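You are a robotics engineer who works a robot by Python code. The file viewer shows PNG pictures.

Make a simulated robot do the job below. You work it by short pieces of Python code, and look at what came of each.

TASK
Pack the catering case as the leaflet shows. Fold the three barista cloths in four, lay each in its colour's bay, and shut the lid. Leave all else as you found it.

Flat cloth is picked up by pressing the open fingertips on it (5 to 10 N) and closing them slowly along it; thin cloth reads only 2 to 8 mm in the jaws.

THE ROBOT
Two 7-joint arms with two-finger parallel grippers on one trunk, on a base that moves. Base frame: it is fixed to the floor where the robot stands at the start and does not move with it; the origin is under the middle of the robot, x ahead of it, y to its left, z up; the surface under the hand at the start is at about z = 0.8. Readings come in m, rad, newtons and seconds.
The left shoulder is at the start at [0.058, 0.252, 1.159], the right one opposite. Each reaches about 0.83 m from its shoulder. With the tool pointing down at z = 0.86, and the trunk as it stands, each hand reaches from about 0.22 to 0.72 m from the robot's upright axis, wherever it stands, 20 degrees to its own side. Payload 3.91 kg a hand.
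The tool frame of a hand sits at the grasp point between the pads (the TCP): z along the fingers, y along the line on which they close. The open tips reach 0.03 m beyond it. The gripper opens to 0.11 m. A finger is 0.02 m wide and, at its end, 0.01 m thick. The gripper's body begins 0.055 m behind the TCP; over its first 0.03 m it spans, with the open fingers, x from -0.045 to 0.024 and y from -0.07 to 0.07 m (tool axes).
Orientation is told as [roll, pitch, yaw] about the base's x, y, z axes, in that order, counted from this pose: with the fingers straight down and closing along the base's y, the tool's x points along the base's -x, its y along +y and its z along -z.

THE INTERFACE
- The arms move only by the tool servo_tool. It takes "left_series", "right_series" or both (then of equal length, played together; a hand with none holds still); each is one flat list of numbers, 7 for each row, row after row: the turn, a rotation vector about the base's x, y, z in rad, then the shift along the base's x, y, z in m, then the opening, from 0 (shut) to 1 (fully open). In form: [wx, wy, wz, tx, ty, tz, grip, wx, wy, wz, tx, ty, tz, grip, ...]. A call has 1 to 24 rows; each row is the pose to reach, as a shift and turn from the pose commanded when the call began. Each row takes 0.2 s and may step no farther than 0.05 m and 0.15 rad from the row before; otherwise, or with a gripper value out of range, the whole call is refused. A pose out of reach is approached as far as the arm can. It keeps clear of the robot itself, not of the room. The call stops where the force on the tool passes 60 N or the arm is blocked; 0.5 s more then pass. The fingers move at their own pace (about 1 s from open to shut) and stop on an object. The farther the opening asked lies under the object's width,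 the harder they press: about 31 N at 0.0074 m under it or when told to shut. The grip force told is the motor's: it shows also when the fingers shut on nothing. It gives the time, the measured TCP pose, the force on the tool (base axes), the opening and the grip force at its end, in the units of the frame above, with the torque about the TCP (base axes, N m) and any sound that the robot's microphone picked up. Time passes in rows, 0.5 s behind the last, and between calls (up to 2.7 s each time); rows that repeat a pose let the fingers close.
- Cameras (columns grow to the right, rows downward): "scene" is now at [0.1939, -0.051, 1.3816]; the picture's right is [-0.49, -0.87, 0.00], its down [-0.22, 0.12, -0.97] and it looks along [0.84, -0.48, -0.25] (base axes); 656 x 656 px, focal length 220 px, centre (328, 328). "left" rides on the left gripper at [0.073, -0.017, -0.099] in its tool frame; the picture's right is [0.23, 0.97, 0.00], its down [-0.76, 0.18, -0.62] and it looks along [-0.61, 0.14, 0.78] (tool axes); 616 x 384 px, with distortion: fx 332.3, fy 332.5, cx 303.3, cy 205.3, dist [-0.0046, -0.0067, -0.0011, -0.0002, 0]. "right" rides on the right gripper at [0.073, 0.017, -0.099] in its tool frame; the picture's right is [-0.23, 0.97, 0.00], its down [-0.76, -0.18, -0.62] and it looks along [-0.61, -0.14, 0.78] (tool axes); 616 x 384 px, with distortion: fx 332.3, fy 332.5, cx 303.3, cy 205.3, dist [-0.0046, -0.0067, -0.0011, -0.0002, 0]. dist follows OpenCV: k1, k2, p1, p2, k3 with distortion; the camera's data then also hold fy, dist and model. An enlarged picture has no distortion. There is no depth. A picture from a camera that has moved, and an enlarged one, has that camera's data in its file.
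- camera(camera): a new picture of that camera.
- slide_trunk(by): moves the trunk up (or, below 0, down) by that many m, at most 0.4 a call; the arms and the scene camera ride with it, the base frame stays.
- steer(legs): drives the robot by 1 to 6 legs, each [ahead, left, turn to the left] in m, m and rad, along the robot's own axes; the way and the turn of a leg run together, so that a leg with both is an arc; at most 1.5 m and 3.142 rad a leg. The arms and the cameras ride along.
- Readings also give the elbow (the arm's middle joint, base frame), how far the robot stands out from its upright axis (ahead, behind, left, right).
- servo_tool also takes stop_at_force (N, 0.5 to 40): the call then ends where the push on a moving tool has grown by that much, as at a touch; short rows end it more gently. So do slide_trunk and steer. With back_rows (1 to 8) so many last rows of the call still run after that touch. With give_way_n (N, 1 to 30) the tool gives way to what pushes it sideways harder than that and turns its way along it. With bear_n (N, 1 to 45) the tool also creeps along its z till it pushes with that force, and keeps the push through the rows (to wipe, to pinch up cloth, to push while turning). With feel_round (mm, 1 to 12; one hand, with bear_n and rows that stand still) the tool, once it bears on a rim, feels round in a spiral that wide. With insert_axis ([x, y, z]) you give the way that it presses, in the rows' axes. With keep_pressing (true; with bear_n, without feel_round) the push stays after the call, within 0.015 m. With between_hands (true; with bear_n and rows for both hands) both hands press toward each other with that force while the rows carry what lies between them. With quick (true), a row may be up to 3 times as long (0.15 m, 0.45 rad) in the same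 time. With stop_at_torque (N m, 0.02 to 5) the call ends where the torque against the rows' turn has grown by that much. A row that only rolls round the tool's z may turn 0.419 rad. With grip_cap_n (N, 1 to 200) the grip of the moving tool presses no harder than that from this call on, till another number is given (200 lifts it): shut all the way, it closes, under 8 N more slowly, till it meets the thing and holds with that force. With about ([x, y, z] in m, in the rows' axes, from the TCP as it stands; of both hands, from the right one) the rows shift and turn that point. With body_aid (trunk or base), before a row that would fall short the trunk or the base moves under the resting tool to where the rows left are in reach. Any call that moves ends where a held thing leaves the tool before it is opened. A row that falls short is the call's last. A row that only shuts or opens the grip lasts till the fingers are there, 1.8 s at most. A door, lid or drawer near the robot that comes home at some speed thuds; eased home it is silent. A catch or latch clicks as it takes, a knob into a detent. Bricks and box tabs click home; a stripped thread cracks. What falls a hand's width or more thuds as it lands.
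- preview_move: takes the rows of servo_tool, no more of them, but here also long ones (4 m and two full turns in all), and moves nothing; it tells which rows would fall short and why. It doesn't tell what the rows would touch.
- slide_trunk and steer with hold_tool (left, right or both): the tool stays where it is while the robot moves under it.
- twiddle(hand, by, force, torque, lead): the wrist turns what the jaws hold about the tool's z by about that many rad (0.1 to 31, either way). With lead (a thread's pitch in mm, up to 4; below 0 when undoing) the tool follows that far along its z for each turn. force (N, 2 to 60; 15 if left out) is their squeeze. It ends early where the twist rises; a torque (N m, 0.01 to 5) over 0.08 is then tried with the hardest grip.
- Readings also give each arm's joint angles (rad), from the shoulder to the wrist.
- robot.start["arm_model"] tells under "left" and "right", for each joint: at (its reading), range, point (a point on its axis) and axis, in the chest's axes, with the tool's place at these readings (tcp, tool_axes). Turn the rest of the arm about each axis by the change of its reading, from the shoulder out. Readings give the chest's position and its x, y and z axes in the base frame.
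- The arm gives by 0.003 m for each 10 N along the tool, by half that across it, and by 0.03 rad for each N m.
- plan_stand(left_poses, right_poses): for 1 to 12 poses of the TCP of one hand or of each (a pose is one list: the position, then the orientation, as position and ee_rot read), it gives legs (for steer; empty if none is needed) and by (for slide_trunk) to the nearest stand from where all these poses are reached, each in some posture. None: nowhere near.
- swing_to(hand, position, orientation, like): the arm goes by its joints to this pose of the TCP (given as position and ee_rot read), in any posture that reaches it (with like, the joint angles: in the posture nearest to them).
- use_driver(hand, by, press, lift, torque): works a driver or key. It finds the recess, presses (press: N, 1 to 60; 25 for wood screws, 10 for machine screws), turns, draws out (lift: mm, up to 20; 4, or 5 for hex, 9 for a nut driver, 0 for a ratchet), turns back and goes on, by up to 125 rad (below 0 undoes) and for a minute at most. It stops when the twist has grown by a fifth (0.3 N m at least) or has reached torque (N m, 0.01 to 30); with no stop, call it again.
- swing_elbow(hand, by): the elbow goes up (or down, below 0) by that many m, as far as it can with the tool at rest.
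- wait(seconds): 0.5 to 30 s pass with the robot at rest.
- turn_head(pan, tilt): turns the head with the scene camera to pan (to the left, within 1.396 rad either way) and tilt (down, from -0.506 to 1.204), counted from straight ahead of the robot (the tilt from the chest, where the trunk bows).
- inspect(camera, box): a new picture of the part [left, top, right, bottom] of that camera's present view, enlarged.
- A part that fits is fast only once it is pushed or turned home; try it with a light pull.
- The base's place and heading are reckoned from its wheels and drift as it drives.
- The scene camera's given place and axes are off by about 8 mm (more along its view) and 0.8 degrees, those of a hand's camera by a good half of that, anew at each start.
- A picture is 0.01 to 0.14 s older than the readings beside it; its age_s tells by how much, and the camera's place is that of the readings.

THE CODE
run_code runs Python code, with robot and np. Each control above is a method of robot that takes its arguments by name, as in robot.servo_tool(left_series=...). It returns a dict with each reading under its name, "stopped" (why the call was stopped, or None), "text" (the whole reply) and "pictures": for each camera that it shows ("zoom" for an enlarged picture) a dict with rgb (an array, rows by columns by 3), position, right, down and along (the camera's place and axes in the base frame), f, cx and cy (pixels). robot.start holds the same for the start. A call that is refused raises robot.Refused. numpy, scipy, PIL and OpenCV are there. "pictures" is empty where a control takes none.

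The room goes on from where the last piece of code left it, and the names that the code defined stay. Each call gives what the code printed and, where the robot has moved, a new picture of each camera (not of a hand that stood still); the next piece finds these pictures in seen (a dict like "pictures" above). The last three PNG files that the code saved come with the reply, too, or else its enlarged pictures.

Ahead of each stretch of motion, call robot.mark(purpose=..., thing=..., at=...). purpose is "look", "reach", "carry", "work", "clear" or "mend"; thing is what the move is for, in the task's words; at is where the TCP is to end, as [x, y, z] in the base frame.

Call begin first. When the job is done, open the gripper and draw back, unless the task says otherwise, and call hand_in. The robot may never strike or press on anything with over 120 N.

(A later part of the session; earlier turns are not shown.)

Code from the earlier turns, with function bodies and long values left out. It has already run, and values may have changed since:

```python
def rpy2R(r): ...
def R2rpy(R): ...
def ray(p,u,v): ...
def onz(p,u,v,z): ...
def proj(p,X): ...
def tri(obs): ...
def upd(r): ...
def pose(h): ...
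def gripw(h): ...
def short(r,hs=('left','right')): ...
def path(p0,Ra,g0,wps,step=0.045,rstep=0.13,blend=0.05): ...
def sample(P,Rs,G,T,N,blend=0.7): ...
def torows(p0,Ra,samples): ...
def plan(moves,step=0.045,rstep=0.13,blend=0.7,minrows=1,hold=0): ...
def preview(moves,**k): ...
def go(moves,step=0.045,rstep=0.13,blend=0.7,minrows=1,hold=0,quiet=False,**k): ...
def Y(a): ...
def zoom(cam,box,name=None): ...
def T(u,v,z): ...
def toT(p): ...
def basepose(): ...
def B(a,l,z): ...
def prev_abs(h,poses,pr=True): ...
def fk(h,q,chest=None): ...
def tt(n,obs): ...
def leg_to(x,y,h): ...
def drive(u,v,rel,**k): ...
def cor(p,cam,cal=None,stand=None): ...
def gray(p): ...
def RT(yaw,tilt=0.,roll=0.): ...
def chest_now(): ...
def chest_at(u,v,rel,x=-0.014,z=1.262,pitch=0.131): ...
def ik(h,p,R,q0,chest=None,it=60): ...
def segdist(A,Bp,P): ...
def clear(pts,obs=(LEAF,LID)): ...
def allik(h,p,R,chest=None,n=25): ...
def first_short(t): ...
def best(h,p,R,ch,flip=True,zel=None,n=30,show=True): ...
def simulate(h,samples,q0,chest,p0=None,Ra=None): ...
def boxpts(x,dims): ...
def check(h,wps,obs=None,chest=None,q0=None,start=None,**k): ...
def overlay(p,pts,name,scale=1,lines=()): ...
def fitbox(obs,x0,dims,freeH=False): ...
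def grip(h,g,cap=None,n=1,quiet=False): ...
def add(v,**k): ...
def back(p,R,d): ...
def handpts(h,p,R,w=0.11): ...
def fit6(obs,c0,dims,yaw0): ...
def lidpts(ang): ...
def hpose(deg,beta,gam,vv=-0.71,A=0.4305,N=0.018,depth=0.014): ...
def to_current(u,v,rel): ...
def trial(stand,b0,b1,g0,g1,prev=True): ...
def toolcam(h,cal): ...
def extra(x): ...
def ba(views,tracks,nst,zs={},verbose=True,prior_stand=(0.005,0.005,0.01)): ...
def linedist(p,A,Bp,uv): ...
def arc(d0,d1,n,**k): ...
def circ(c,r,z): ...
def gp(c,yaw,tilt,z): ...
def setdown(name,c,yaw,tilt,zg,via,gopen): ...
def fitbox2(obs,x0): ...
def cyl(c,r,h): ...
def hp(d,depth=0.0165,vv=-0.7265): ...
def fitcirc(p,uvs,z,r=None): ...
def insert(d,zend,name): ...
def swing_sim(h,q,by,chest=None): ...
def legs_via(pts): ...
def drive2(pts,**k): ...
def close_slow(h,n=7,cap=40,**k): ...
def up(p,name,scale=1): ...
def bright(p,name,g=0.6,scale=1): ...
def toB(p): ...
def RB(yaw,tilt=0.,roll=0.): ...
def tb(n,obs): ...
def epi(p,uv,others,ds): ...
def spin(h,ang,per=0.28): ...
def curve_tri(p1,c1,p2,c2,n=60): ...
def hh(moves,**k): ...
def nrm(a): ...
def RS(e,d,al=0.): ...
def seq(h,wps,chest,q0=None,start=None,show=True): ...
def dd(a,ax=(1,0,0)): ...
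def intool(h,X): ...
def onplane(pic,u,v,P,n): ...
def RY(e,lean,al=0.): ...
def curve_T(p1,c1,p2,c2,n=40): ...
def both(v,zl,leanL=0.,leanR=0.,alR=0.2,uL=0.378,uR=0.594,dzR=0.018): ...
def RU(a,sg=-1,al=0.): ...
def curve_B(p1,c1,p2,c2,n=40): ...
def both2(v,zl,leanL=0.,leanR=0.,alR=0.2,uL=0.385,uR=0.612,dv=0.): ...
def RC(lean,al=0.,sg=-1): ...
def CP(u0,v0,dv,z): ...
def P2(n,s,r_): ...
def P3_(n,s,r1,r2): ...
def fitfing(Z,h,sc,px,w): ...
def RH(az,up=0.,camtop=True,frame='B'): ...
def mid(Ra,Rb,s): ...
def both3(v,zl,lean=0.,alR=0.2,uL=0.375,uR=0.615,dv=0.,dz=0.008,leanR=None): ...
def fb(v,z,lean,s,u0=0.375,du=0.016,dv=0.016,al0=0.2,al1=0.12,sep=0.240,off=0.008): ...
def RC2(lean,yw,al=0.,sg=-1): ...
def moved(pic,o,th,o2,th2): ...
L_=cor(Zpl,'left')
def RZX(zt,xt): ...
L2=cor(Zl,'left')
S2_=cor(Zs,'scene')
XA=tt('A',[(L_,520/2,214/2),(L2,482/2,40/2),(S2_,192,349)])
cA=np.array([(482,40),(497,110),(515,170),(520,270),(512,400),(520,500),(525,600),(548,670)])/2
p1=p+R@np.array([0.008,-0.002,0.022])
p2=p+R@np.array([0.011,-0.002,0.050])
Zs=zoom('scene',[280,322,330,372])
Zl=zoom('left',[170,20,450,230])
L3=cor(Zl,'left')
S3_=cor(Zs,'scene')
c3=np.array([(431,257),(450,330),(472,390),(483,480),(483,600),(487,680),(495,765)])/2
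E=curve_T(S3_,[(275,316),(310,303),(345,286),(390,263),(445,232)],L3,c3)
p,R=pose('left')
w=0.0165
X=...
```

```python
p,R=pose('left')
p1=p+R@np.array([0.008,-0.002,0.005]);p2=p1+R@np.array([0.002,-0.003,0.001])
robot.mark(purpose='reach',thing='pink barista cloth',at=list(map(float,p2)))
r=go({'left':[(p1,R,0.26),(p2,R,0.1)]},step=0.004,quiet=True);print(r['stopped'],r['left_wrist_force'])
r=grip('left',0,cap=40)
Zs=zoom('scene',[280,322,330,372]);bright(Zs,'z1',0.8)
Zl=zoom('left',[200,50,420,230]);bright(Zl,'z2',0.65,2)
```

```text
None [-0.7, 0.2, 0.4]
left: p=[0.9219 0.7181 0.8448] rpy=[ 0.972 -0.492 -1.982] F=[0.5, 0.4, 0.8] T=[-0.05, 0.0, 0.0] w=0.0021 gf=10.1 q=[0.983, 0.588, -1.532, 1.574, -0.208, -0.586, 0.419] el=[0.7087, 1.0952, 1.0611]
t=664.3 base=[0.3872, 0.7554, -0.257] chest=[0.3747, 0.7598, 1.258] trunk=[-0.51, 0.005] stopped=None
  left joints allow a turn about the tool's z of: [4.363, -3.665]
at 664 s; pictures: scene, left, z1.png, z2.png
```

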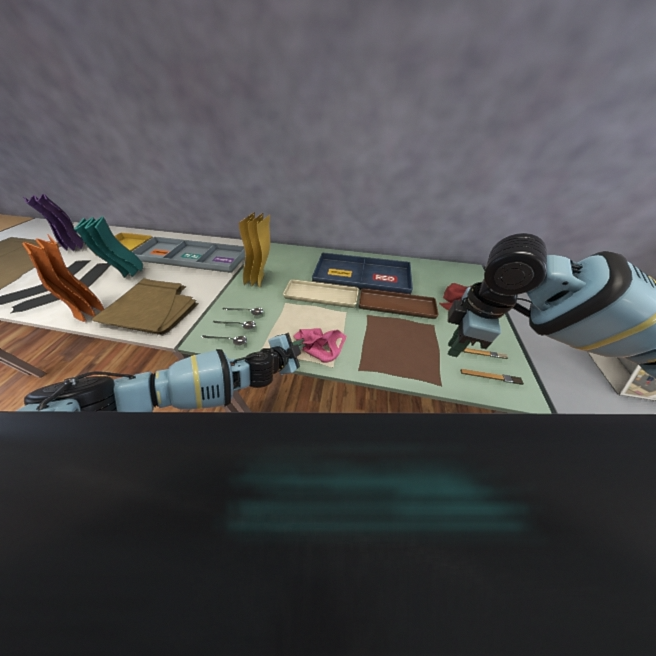

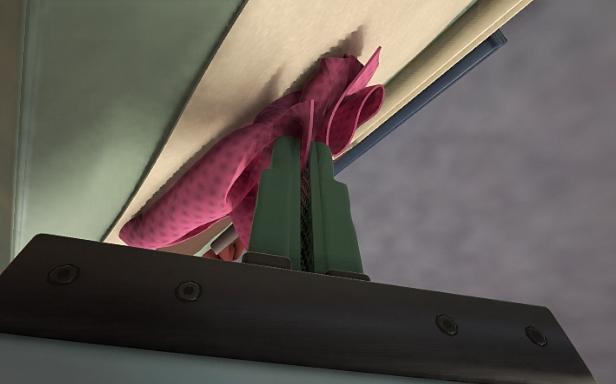

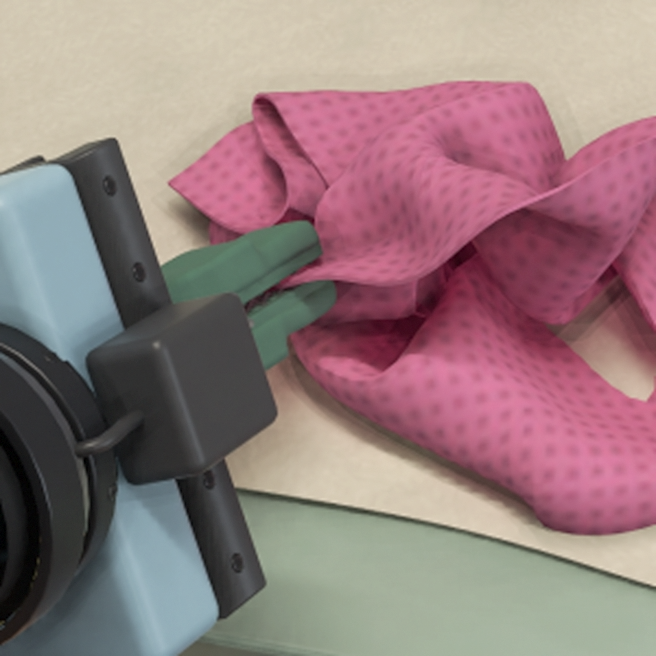

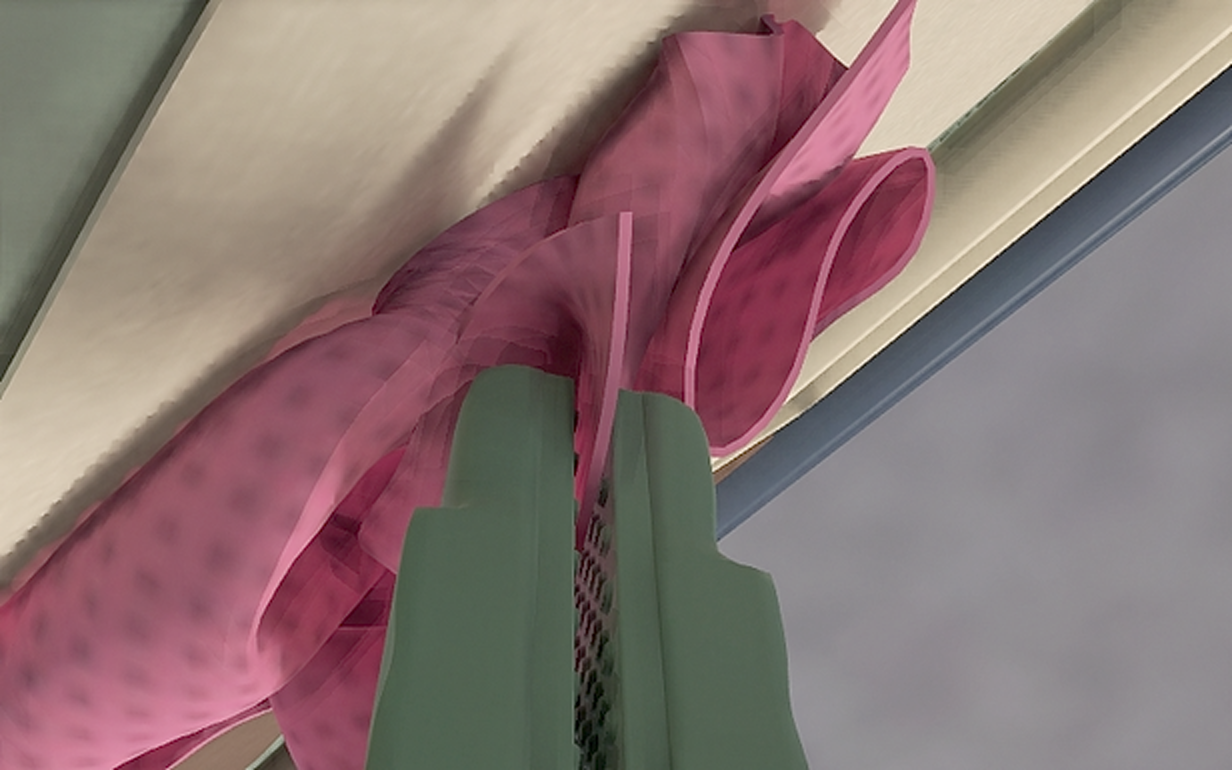

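```python
r=grip('left',0,cap=40,quiet=True);print(r['left_grip_width'],r['left_grip_force'])
p,R=pose('left')
Re=RB(-0.9,0.22)
W=[(p+T(0.005,-0.01,0.07),mid(R,Re,0.15),0),(T(0.585,0.97,1.06),mid(R,Re,0.65),0),(B(0.46,0.05,1.215),Re,0)]
seq('left',W,chest_now());t=preview({'left':W},step=0.035)
if 'every row' in t and r['left_grip_force']>25:
    robot.mark(purpose='carry',thing='pink barista cloth',at=list(map(float,W[-1][0])))
    r=go({'left':W},step=0.035)
    zs=zoom('scene',[220,220,420,420]);bright(zs,'z1',0.8)
```

```text
0.0021 9.3
   l [0.584 1.005 0.915] err 0.000 mg 0.77 [ 1.21  0.61 -1.6   1.74  0.22 -0.79  0.3 ] el [0.27 1.3  1.11] wr [0.44 1.05 1.03]
   l [0.585 0.97  1.06 ] err 0.000 mg 0.72 [ 1.58  0.46 -1.48  1.69  1.11 -1.26  0.19] el [0.33 1.26 1.22] wr [0.5  1.   1.23]
   l [0.519 0.957 1.215] err 0.000 mg 0.32 [ 1.83  0.39 -1.28  1.63  1.62 -1.69  0.36] el [0.34 1.24 1.3 ] wr [0.49 0.99 1.4 ]
12 rows: every row is in reach
at 665 s; pictures: scene
```

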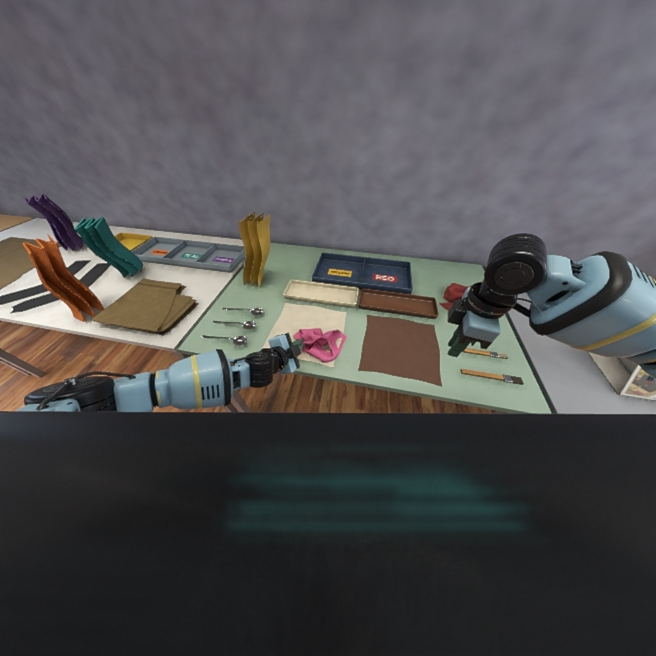

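```python
robot.mark(purpose='carry',thing='pink barista cloth',at=list(map(float,W[-1][0])))
r=go({'left':W},step=0.035,grip_cap_n=200)
zs=zoom('scene',[220,220,420,420]);bright(zs,'z1',0.8)
```

```text
left: p=[0.8444 0.6858 1.2133] rpy=[-0.001 -0.219 -1.158] F=[-0.2, -0.5, -1.5] T=[0.04, 0.0, 0.0] w=0.0021 gf=9.2 q=[1.819, 0.384, -1.276, 1.635, 1.614, -1.693, 0.367] el=[0.7908, 1.0117, 1.2973]
t=667.5 base=[0.3871, 0.7554, -0.257] chest=[0.3747, 0.7597, 1.2579] trunk=[-0.51, 0.005] stopped=None
  left joints allow a turn about the tool's z of: [3.316, -2.618]
at 668 s; pictures: scene, left, z1.png
```

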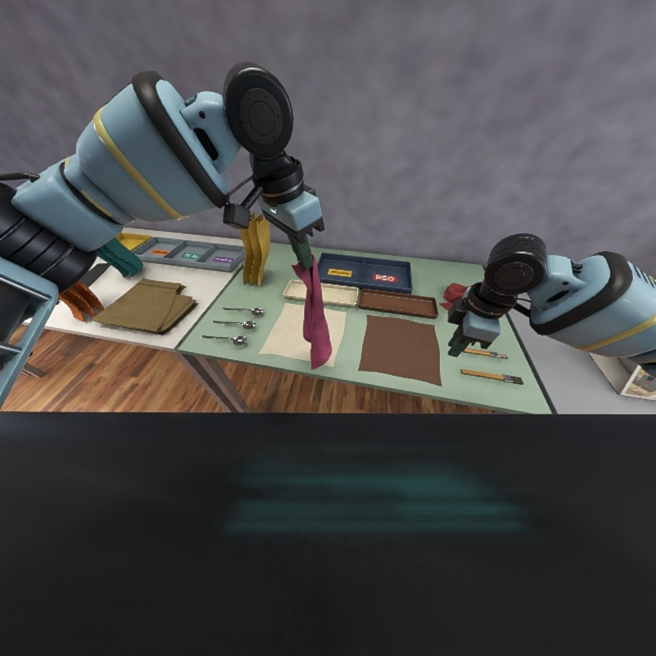

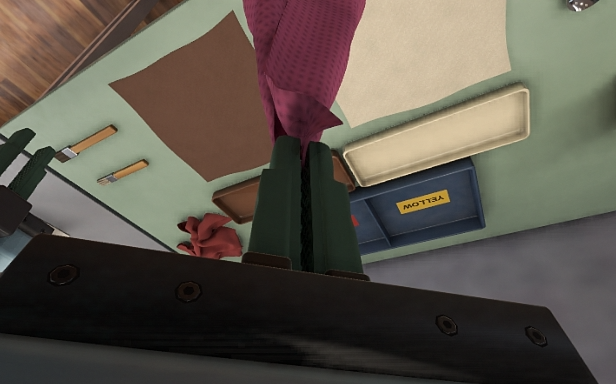

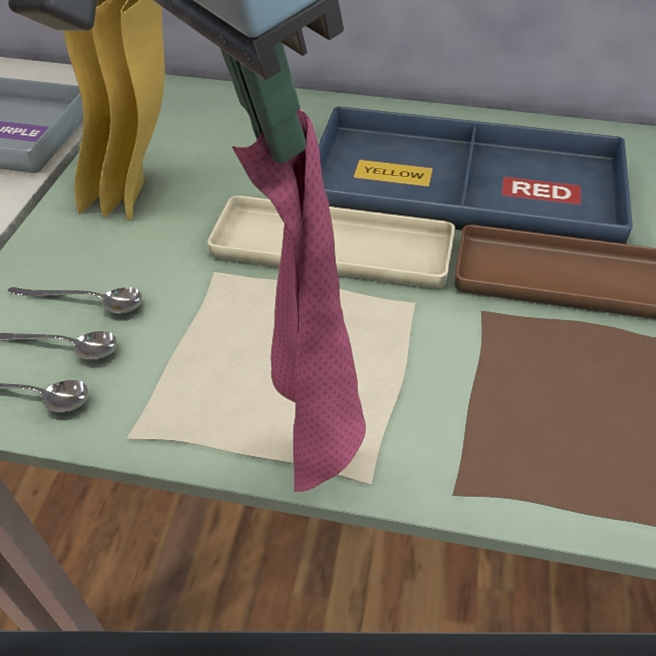

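```python
zs=zoom('scene',[250,250,380,380]);bright(zs,'z1',0.55)
zl=zoom('left',[200,0,420,160]);bright(zl,'z2',0.55,2)
zs2=zoom('scene',[285,310,345,370]);bright(zs2,'z3',0.55)
```

```text
at 671 s; pictures: z1.png, z2.png, z3.png
```

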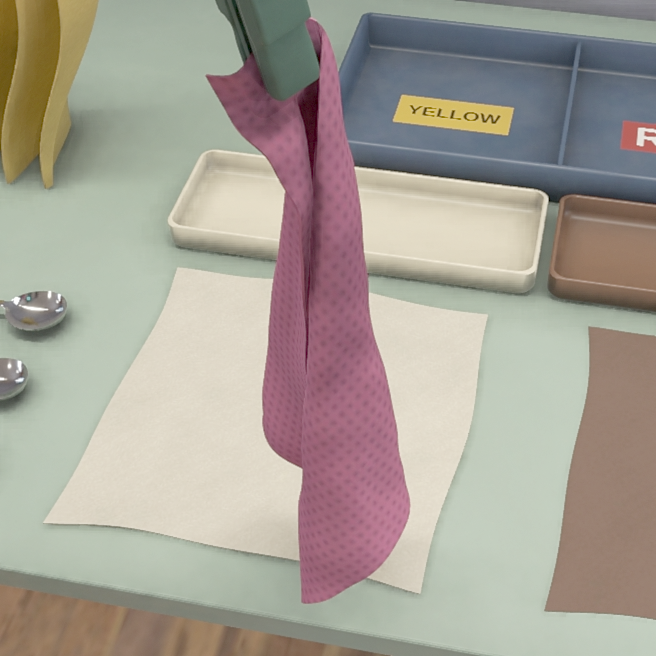

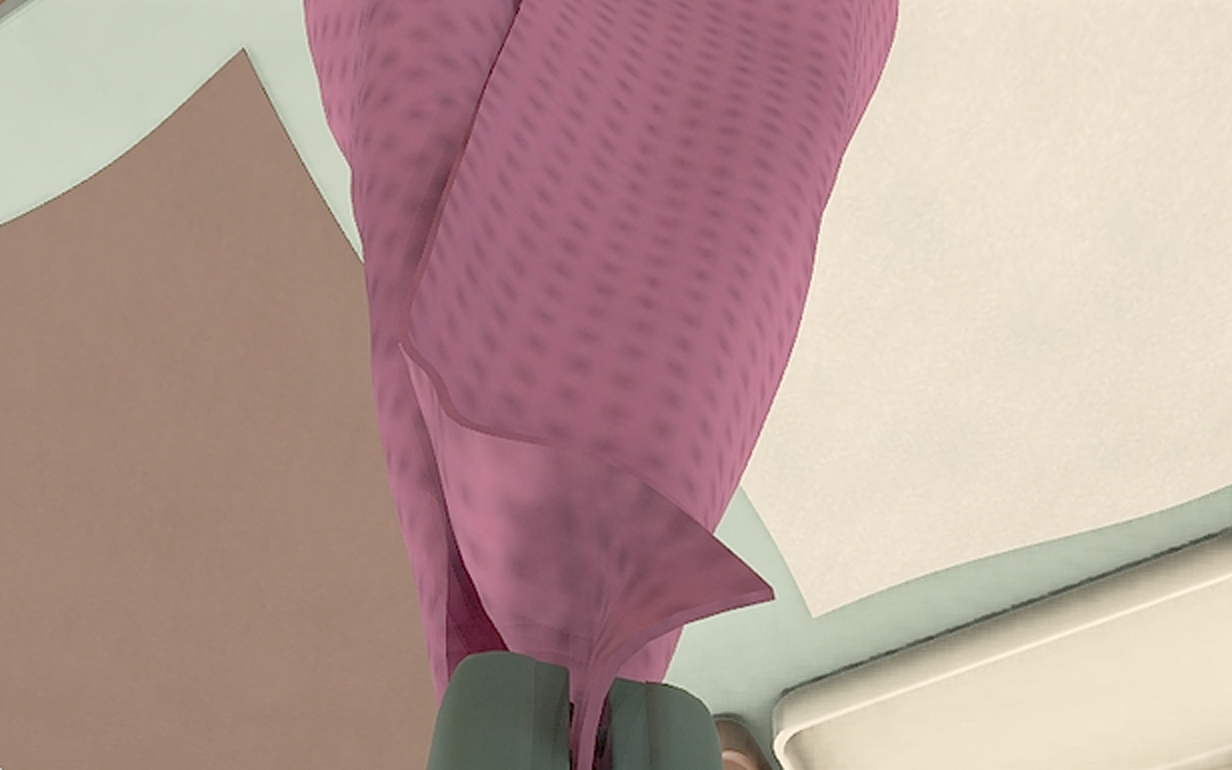

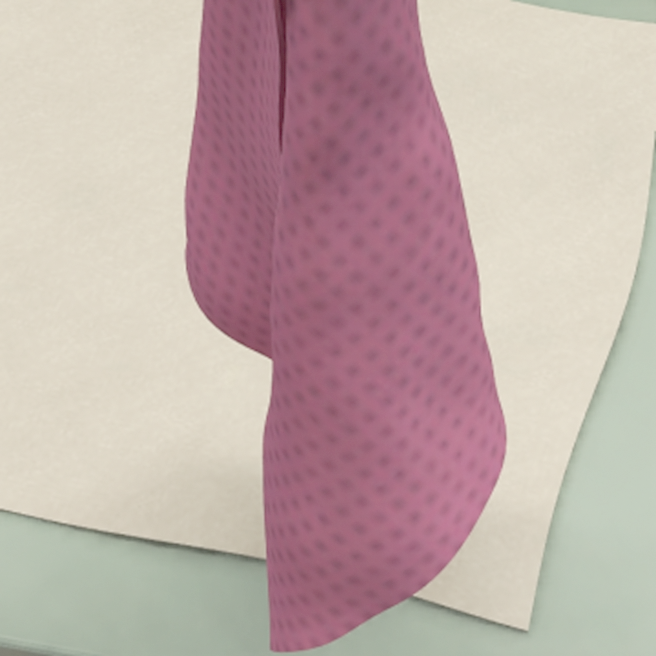

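```python
pr_,Rr=pose('right')
R1=RH(1.0,-0.1)
WR=[(B(0.41,-0.23,1.02),mid(Rr,R1,0.5),0.25),(B(0.40,-0.11,1.0),R1,0.28)]
seq('right',WR,chest_now());t=preview({'right':WR})
R1b=RH(0.7,-0.1)
WRb=[(B(0.42,-0.22,1.01),mid(Rr,R1b,0.5),0.25),(B(0.39,-0.09,1.0),R1b,0.28)]
seq('right',WRb,chest_now());t=preview({'right':WRb})
```

```text
r [0.507 0.673 1.02 ] err 0.000 mg 0.08 [ 1.07  1.12 -1.37  2.43  0.18 -1.22 -0.92] el [0.29 0.33 1.16] wr [0.36 0.63 1.13]
   r [0.481 0.79  1.   ] err 0.000 mg 0.08 [ 0.74  1.   -1.21  2.09 -1.69 -0.1  -0.55] el [0.27 0.35 1.09] wr [0.4  0.62 1.02]
23 rows: every row is in reach
   r [0.516 0.684 1.01 ] err 0.000 mg 0.14 [ 1.18  0.96 -1.48  2.37  0.21 -1.48 -0.84] el [0.33 0.37 1.15] wr [0.37 0.68 1.13]
   r [0.469 0.809 1.   ] err 0.000 mg 0.12 [ 1.18  0.91 -1.85  2.22 -0.89 -0.79 -1.23] el [0.33 0.38 1.13] wr [0.34 0.67 1.02]
22 rows: every row is in reach
at 671 s; pictures: scene
```

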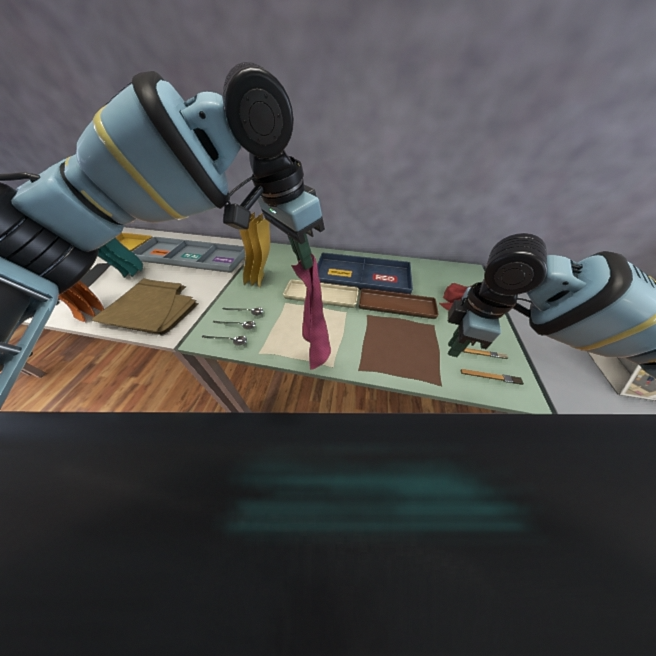

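```python
WL=[(B(0.47,0.045,1.215),RB(-1.7,0.22),0)]
seq('left',WL,chest_now());hh({'left':WL,'right':WRb});t=preview({'left':WL,'right':WRb})
if 'every row' in t:
    robot.mark(purpose='reach',thing='pink barista cloth',at=list(map(float,WRb[-1][0])))
    r=go({'left':WL,'right':WRb})
```

```text
l [0.53  0.953 1.215] err 0.000 mg 0.25 [ 1.79  0.33 -1.23  1.45  1.72 -1.75 -0.53] el [0.35 1.22 1.29] wr [0.53 0.99 1.4 ]
hand-hand gap, pinch distance [(0.216, 0.368), (0.212, 0.364), (0.208, 0.361), (0.205, 0.357), (0.206, 0.354), (0.209, 0.35), (0.215, 0.347), (0.223, 0.343), (0.225, 0.34), (0.228, 0.336), (0.232, 0.331), (0.234, 0.323), (0.234, 0.314), (0.232, 0.304), (0.232, 0.295), (0.233, 0.287), (0.231, 0.278), (0.224, 0.271), (0.219, 0.263), (0.215, 0.257), (0.212, 0.251), (0.21, 0.246)]
22 rows: every row is in reach
left: p=[0.8521 0.681  1.2173] rpy=[ 0.    -0.218 -1.957] F=[0.2, 0.1, 0.6] T=[0.03, -0.01, -0.03] w=0.0021 gf=9.4 q=[1.787, 0.33, -1.227, 1.459, 1.717, -1.756, -0.522] el=[0.7891, 0.9947, 1.2909]
right: p=[0.7408 0.5677 1.0005] rpy=[-0.014  1.47  -2.709] F=[0.5, 0.1, -0.6] T=[-0.03, -0.01, -0.01] w=0.0308 gf=0.0 q=[1.166, 0.911, -1.84, 2.22, -0.899, -0.784, -1.23] el=[0.4509, 0.2262, 1.1293]
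t=675.9 base=[0.3872, 0.7554, -0.257] chest=[0.3741, 0.7611, 1.2589] trunk=[-0.51, 0.005] stopped=None
  left joints allow a turn about the tool's z of: [2.443, -3.491]
  right joints allow a turn about the tool's z of: [6.283, -2.094]
at 676 s; pictures: scene, right, left
```

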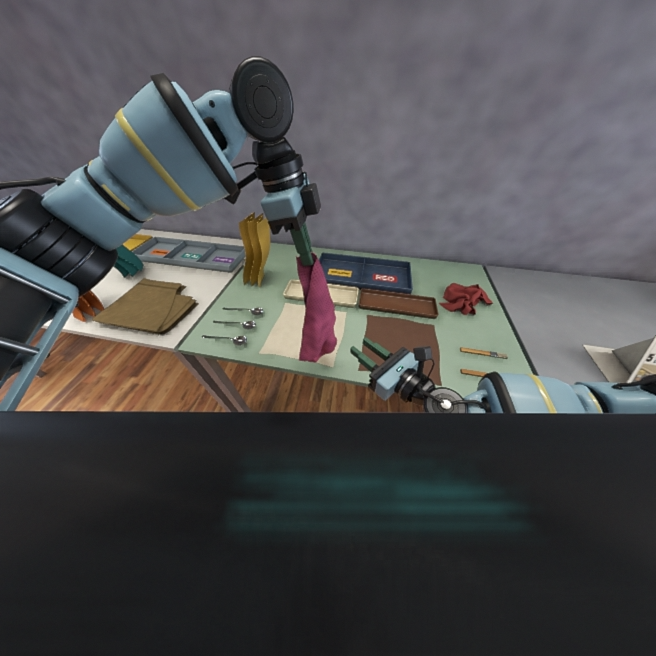

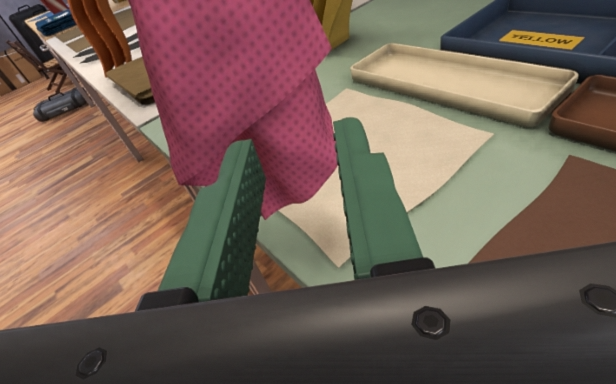

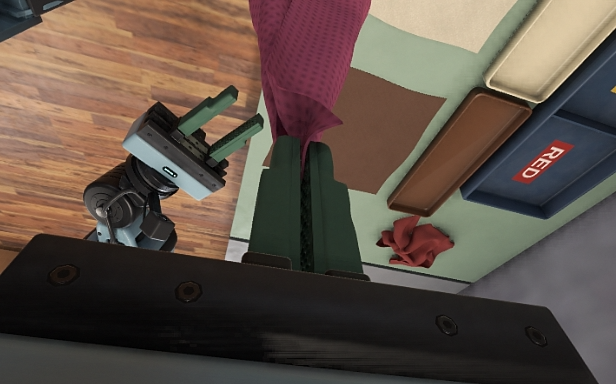

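```python
zs=zoom('scene',[250,250,380,380]);bright(zs,'z1',0.55)
pr_=robot.camera(camera='right')['pictures']['right'];bright(pr_,'r',0.6,2)
zl=zoom('left',[200,0,420,160]);bright(zl,'z2',0.55,2)
```

```text
at 676 s; pictures: z1.png, r.png, z2.png
```

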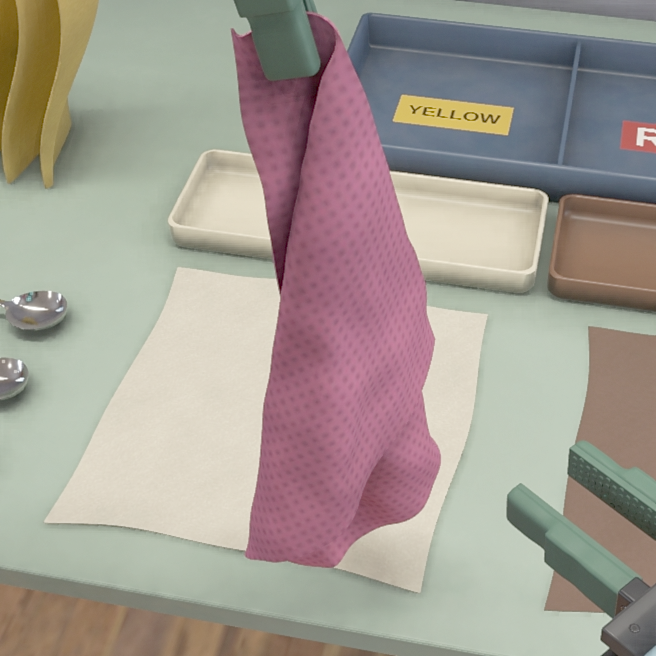

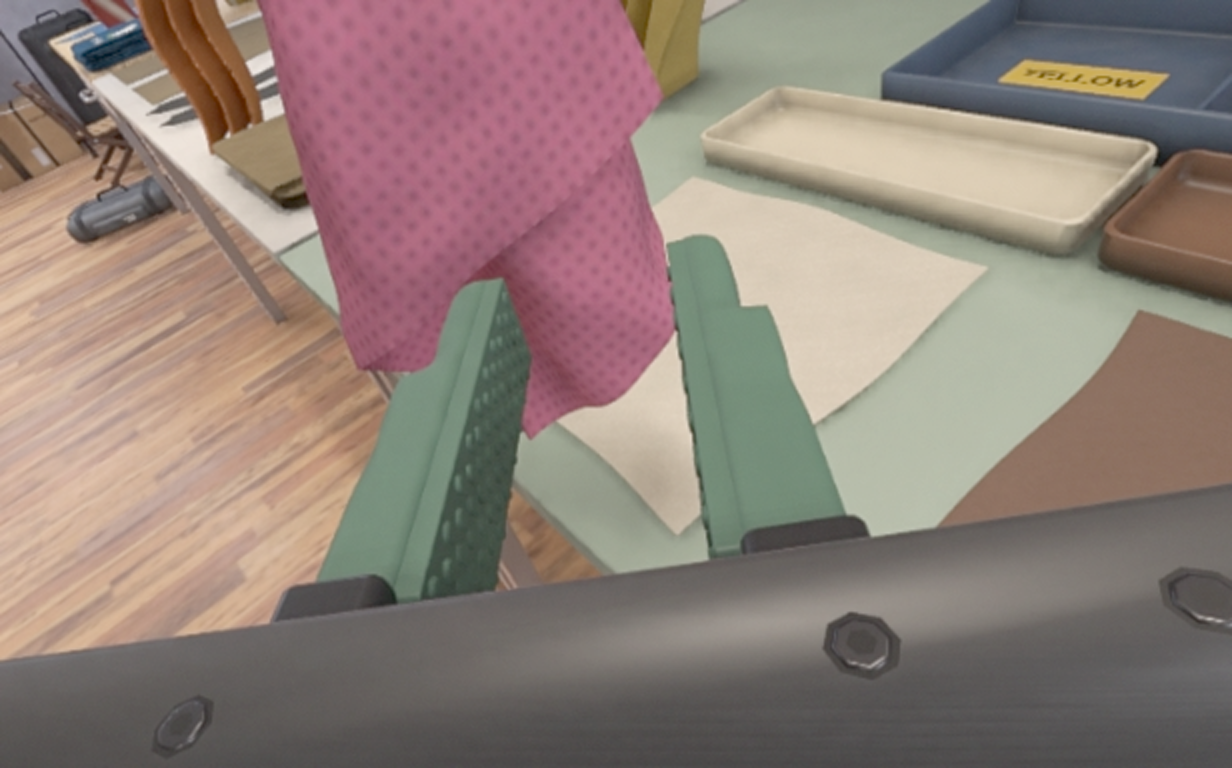

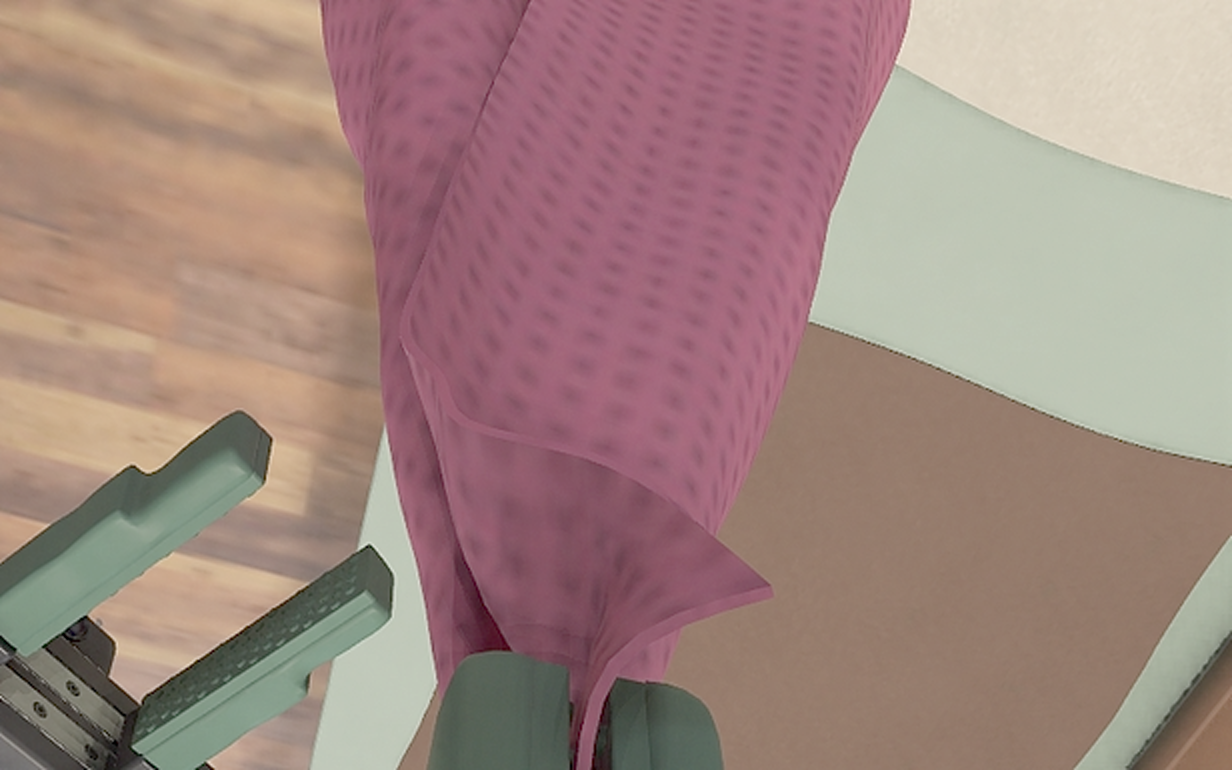

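```python
S_=cor(zs,'scene');R_=cor(pr_,'right')
XC=tb('C',[(S_,435,340),(R_,661/2,100/2)])
pl,Rl=pose('left');tipL=pl+0.015*Rl[:,2];print(toB(tipL),np.linalg.norm(XC-tipL))
cb=np.array([(661,100),(628,140),(560,205),(470,275),(420,330),(365,372)])/2
E=curve_B(S_,[(421,390),(400,425),(372,465),(350,525),(335,566)],R_,cb)
tb('fold bottom',[(S_,247,556),(R_,358/2,368/2)])
tb('2nd layer bulge',[(S_,440,465),(R_,675/2,320/2)])
E=curve_B(S_,[(428,300),(422,265)],R_,np.array([(661,100),(640,45),(620,0)])/2)
```

```text
C [ 0.5082 -0.0231  0.9961] [array([ 2.2, -4.6]), array([-2.5,  3.8])]
[0.4681 0.043  1.2027] 0.22053349335548678
[421 390] [293.  90.] [ 0.4779 -0.0141  0.9854] 0.6
[400 425] [268. 112.] [ 0.4607 -0.0031  0.9772] 0.2
[372 465] [238. 136.] [0.4407 0.0115 0.9684] 0.4
[350 525] [203. 170.] [0.4113 0.0223 0.9568] 0.6
[335 566] [182. 186.] [0.3934 0.0297 0.951 ] 10.9
fold bottom [0.4103 0.0776 0.9261] [array([0.2, 2.8]), array([ 0.6, -1.6])]
2nd layer bulge [ 0.4861 -0.0278  0.9189] [array([ 1.8, -9.4]), array([-3.5,  6.3])]
[428 300] [315.  12.] [ 0.51   -0.0174  1.0208] 0.0
[422 265] [310.   0.] [ 0.5202 -0.0116  1.0294] 28.5
at 676 s; pictures: none, as the robot has not moved
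```

```python
WL=[(B(0.485,0.03,1.205),RB(-2.7,0.15),0),(B(0.51,0.02,1.195),RB(-3.7,0.08),0)]
seq('left',WL,chest_now());t=preview({'left':WL},rstep=0.14)
if 'every row' in t:
    robot.mark(purpose='work',thing='pink barista cloth',at=list(map(float,WL[-1][0])))
    r=go({'left':WL},rstep=0.14)
```

```text
l [0.547 0.94  1.205] err 0.000 mg 0.10 [ 1.8   0.16 -1.27  1.19  1.69 -1.91 -1.61] el [0.37 1.17 1.29] wr [0.57 0.96 1.39]
   l [0.573 0.934 1.195] err 0.000 mg 0.08 [ 1.83  0.06 -1.33  1.04  1.58 -1.92 -2.69] el [0.37 1.13 1.3 ] wr [0.59 0.93 1.38]
15 rows: every row is in reach
left: p=[0.8856 0.6442 1.1946] rpy=[ 0.001 -0.083  2.325] F=[0.6, -0.7, -0.1] T=[-0.02, 0.01, 0.03] w=0.0021 gf=9.6 q=[1.902, 0.068, -1.466, 1.042, 1.714, -1.84, -2.697] el=[0.7735, 0.9088, 1.3223]
t=679.5 base=[0.3872, 0.7554, -0.257] chest=[0.3748, 0.7592, 1.2578] trunk=[-0.51, 0.005] stopped=None
  left joints allow a turn about the tool's z of: [0.175, -5.76]
at 680 s; pictures: scene, left
```

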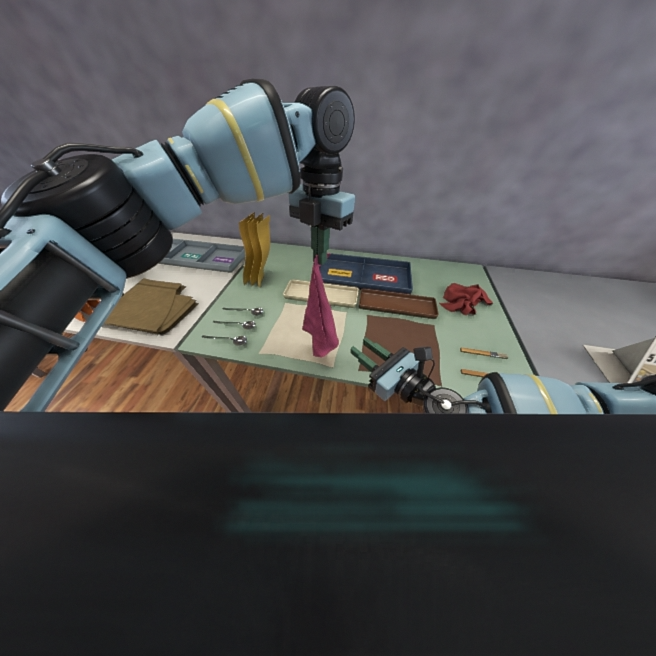

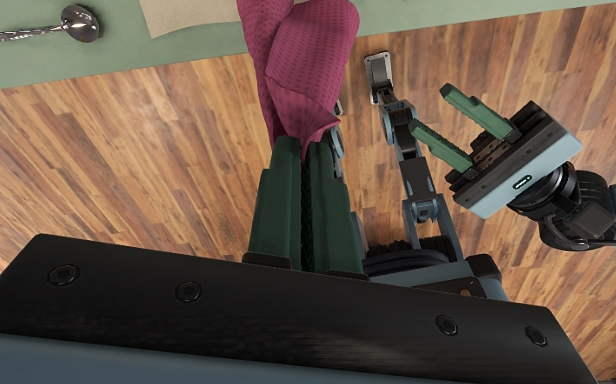

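```python
zs=zoom('scene',[260,250,390,380]);bright(zs,'z1',0.55)
pr_=robot.camera(camera='right')['pictures']['right'];bright(pr_,'r',0.6,2)
```

```text
at 682 s; pictures: z1.png, r.png
```

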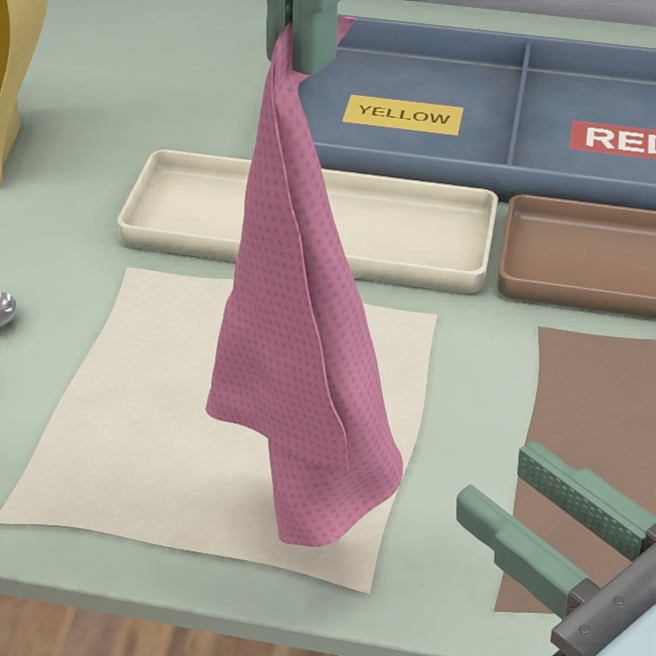

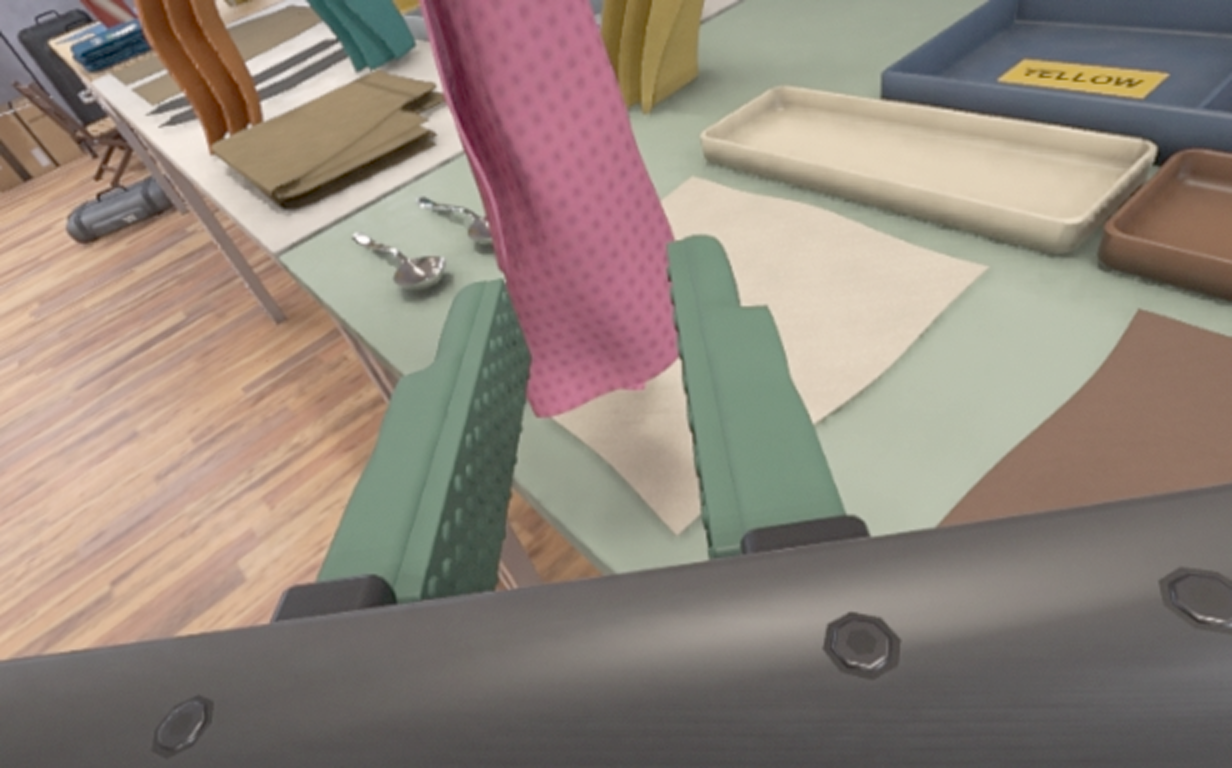

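```python
zs=zoom('scene',[295,305,350,360]);bright(zs,'z1',0.6)
zr=zoom('right',[180,0,360,170]);bright(zr,'z2',0.8,2)
```

```text
at 682 s; pictures: z1.png, z2.png
```

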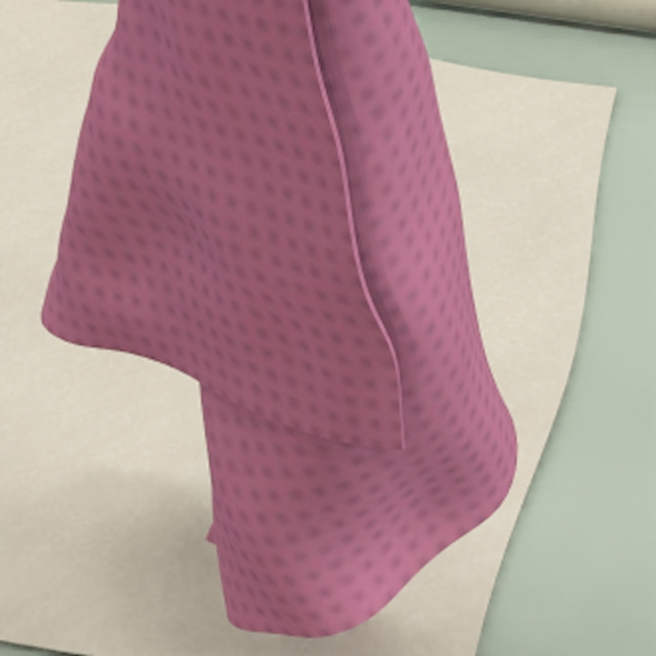

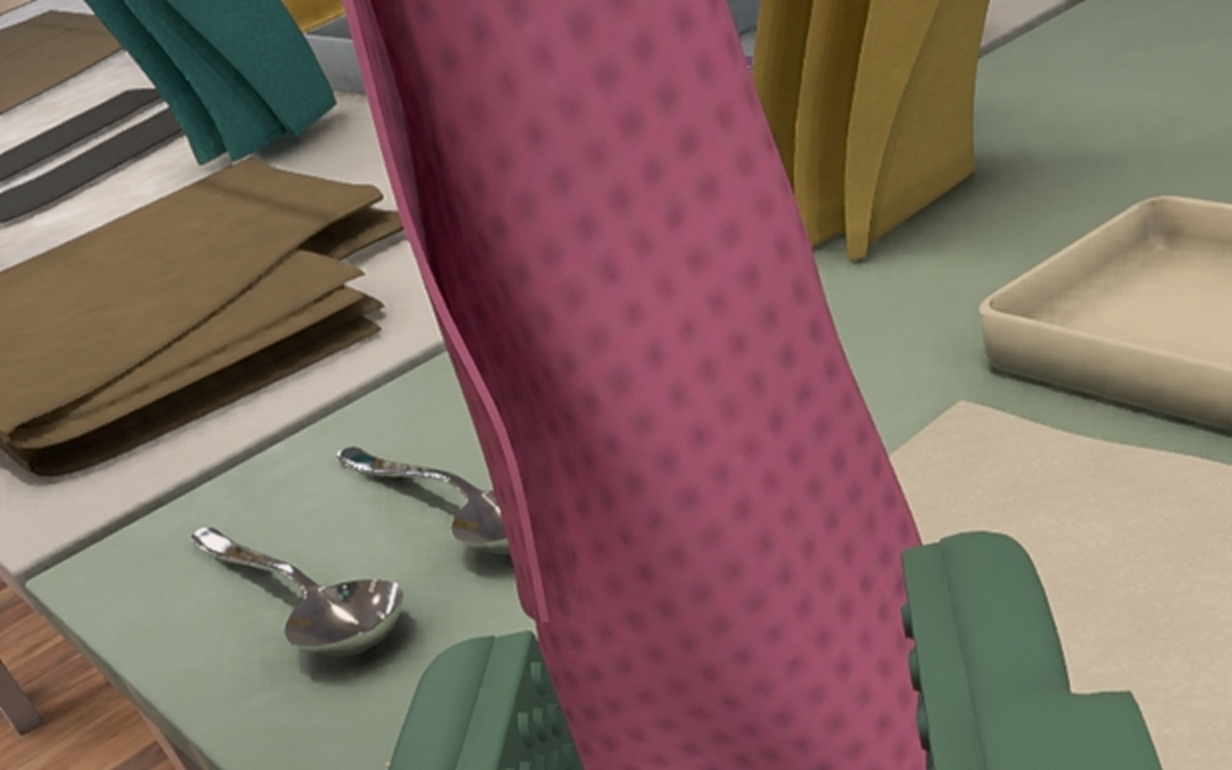

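```python
S_=cor(zs,'scene');R_=cor(zr,'right')
XC=tb('C',[(S_,402,448),(R_,545/2,622/2)]);print(np.round(intool('right',XC),4))
ce=np.array([(545,622),(530,540),(510,450),(470,370),(430,280),(395,170),(350,0)])/2
E=curve_B(S_,[(400,400),(392,350),(368,298),(352,230),(342,160)],R_,ce)
for X in E: print(np.round(intool('right',X),4))
o,d=ray(R_,545/2,622/2);dB=toB(o+d)-toB(o);print('ray az',np.arctan2(dB[1],dB[0]))
# depth of the second layer by patch matching between the two views
import scipy.ndimage as ndi
def gray(p): 
    g=p['rgb'].astype(float)[...,0];return g-ndi.gaussian_filter(g,10)
gS,gR=gray(S_),gray(R_)
def match(uv,zs_=np.arange(0.15,0.26,0.001),r_=0.009):
    o,d=ray(R_,*uv);best=[]
    for t in zs_:
        X=o+d*t
        for a in np.arange(-1.2,1.21,0.3):
          for b in (0.0,0.25,0.5):
            n=B(-np.cos(0.7+a)*np.cos(b),-np.sin(0.7+a)*np.cos(b),np.sin(b))-B(0,0,0)
            e1=nrm(np.cross(n,[0,0,1]));e2=np.cross(n,e1)
            g=np.linspace(-r_,r_,11);Pp=X+g[:,None,None]*e1+g[None,:,None]*e2*1.5
            def pj(p):
                D=Pp-p['position'];z_=D@p['along'];return p['cy']+p.get('fy',p['f'])*(D@p['down'])/z_,p['cx']+p['f']*(D@p['right'])/z_
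            A_=ndi.map_coordinates(gS,pj(S_),order=1).ravel();B_=ndi.map_coordinates(gR,pj(R_),order=1).ravel()
            A_-=A_.mean();B_-=B_.mean();best.append((A_@B_/np.sqrt(A_@A_*(B_@B_)+1e-9),t,a,b))
    best.sort(reverse=True);out=[]
    for c_,t,a,b in best:
        if all(abs(t-q[1])>0.004 for q in out): out.append((c_,t,a,b))
        if len(out)==3:break
    return [(round(c_,2),np.round(intool('right',o+d*t),3),round(a,1)) for c_,t,a,b in out]
for uv in [(640,500),(720,520),(800,520),(600,300),(700,300)]: print(uv,match(np.array(uv)/2))
```

```text
C [ 0.4429 -0.0017  0.9669] [array([ 0.7, -6.1]), array([-1.9,  4.2])]
[-0.0237 -0.0343  0.1014]
[400 400] [267. 279.] [ 0.4467 -0.0011  0.9769] 0.2
[392 350] [257. 232.] [0.4505 0.0007 0.9894] 0.7
[368 298] [231. 177.] [0.4528 0.0059 1.004 ] 0.7
[352 230] [203. 102.] [0.4551 0.0092 1.0229] 0.7
[342 160] [181.  24.] [0.4587 0.0112 1.0401] 0.7
[-0.0134 -0.0324  0.1037]
[-0.0006 -0.0314  0.1065]
[ 0.0144 -0.0339  0.1101]
[ 0.0337 -0.035   0.1121]
[ 0.0511 -0.0341  0.1144]
ray az 0.9799033399789017
(640, 500) [(np.float64(0.43), array([-0.012, -0.017,  0.113]), np.float64(0.0)), (np.float64(0.42), array([-0.018, -0.019,  0.128]), np.float64(0.9)), (np.float64(0.29), array([-0.006, -0.014,  0.098]), np.float64(0.3))]
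(720, 520) [(np.float64(0.34), array([-0.025, -0.008,  0.131]), np.float64(0.0)), (np.float64(0.33), array([-0.021, -0.007,  0.12 ]), np.float64(0.3)), (np.float64(0.24), array([0.008, 0.002, 0.051]), np.float64(-0.9))]
(800, 520) [(np.float64(0.29), array([-0.017,  0.006,  0.104]), np.float64(0.3)), (np.float64(0.29), array([-0.032,  0.004,  0.14 ]), np.float64(-0.6)), (np.float64(0.29), array([-0.028,  0.004,  0.131]), np.float64(0.3))]
(600, 300) [(np.float64(0.55), array([ 0.015, -0.015,  0.116]), np.float64(0.3)), (np.float64(0.42), array([ 0.017, -0.014,  0.11 ]), np.float64(0.6)), (np.float64(0.31), array([ 0.009, -0.019,  0.14 ]), np.float64(0.6))]
(700, 300) [(np.float64(0.35), array([ 0.007, -0.003,  0.136]), np.float64(0.3)), (np.float64(0.31), array([ 0.009, -0.003,  0.129]), np.float64(0.6)), (np.float64(0.26), array([0.028, 0.005, 0.058]), np.float64(0.3))]
at 682 s; pictures: none, as the robot has not moved
```

```python
R2=RH(0.95,-0.18)
Ee=B(0.449,0.0,0.985)
ppre=Ee-R2@np.array([0,0.004,0.041])
print(toB(ppre));W=[(ppre-0.025*R2[:,2],R2,0.18),(ppre,R2,0.18)]
seq('right',W+[(ppre+0.033*R2[:,2],R2,0.18)],chest_now())
robot.mark(purpose='reach',thing='pink barista cloth',at=list(map(float,ppre)))
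r=go({'right':W},step=0.016,rstep=0.09)
zs=zoom('scene',[300,310,355,365]);bright(zs,'z1',0.6)
zr=zoom('right',[200,50,380,220]);bright(zr,'z2',0.8,2)
```

```text
[ 0.4223 -0.0305  0.9923]
   r [0.481 0.85  0.997] err 0.000 mg 0.32 [ 1.29  0.84 -1.84  2.1  -0.85 -0.46 -1.18] el [0.36 0.4  1.15] wr [0.39 0.69 1.03]
   r [0.493 0.872 0.992] err 0.000 mg 0.45 [ 1.3   0.76 -1.84  2.03 -0.82 -0.47 -1.18] el [0.37 0.42 1.14] wr [0.41 0.71 1.03]
   r [0.508 0.901 0.986] err 0.000 mg 0.53 [ 1.3   0.66 -1.83  1.94 -0.79 -0.47 -1.18] el [0.39 0.45 1.14] wr [0.42 0.74 1.02]
right: p=[0.7875 0.6207 0.9922] rpy=[ 0.003  1.393 -2.443] F=[-0.4, 0.1, 0.6] T=[0.01, -0.01, 0.0] w=0.0197 gf=0.1 q=[1.278, 0.761, -1.822, 2.032, -0.817, -0.464, -1.196] el=[0.5014, 0.2516, 1.1386]
t=684.0 base=[0.3872, 0.7554, -0.257] chest=[0.375, 0.7592, 1.2577] trunk=[-0.51, 0.005] stopped=None
  right joints allow a turn about the tool's z of: [6.283, -2.269]
at 685 s; pictures: scene, right, z1.png, z2.png
```

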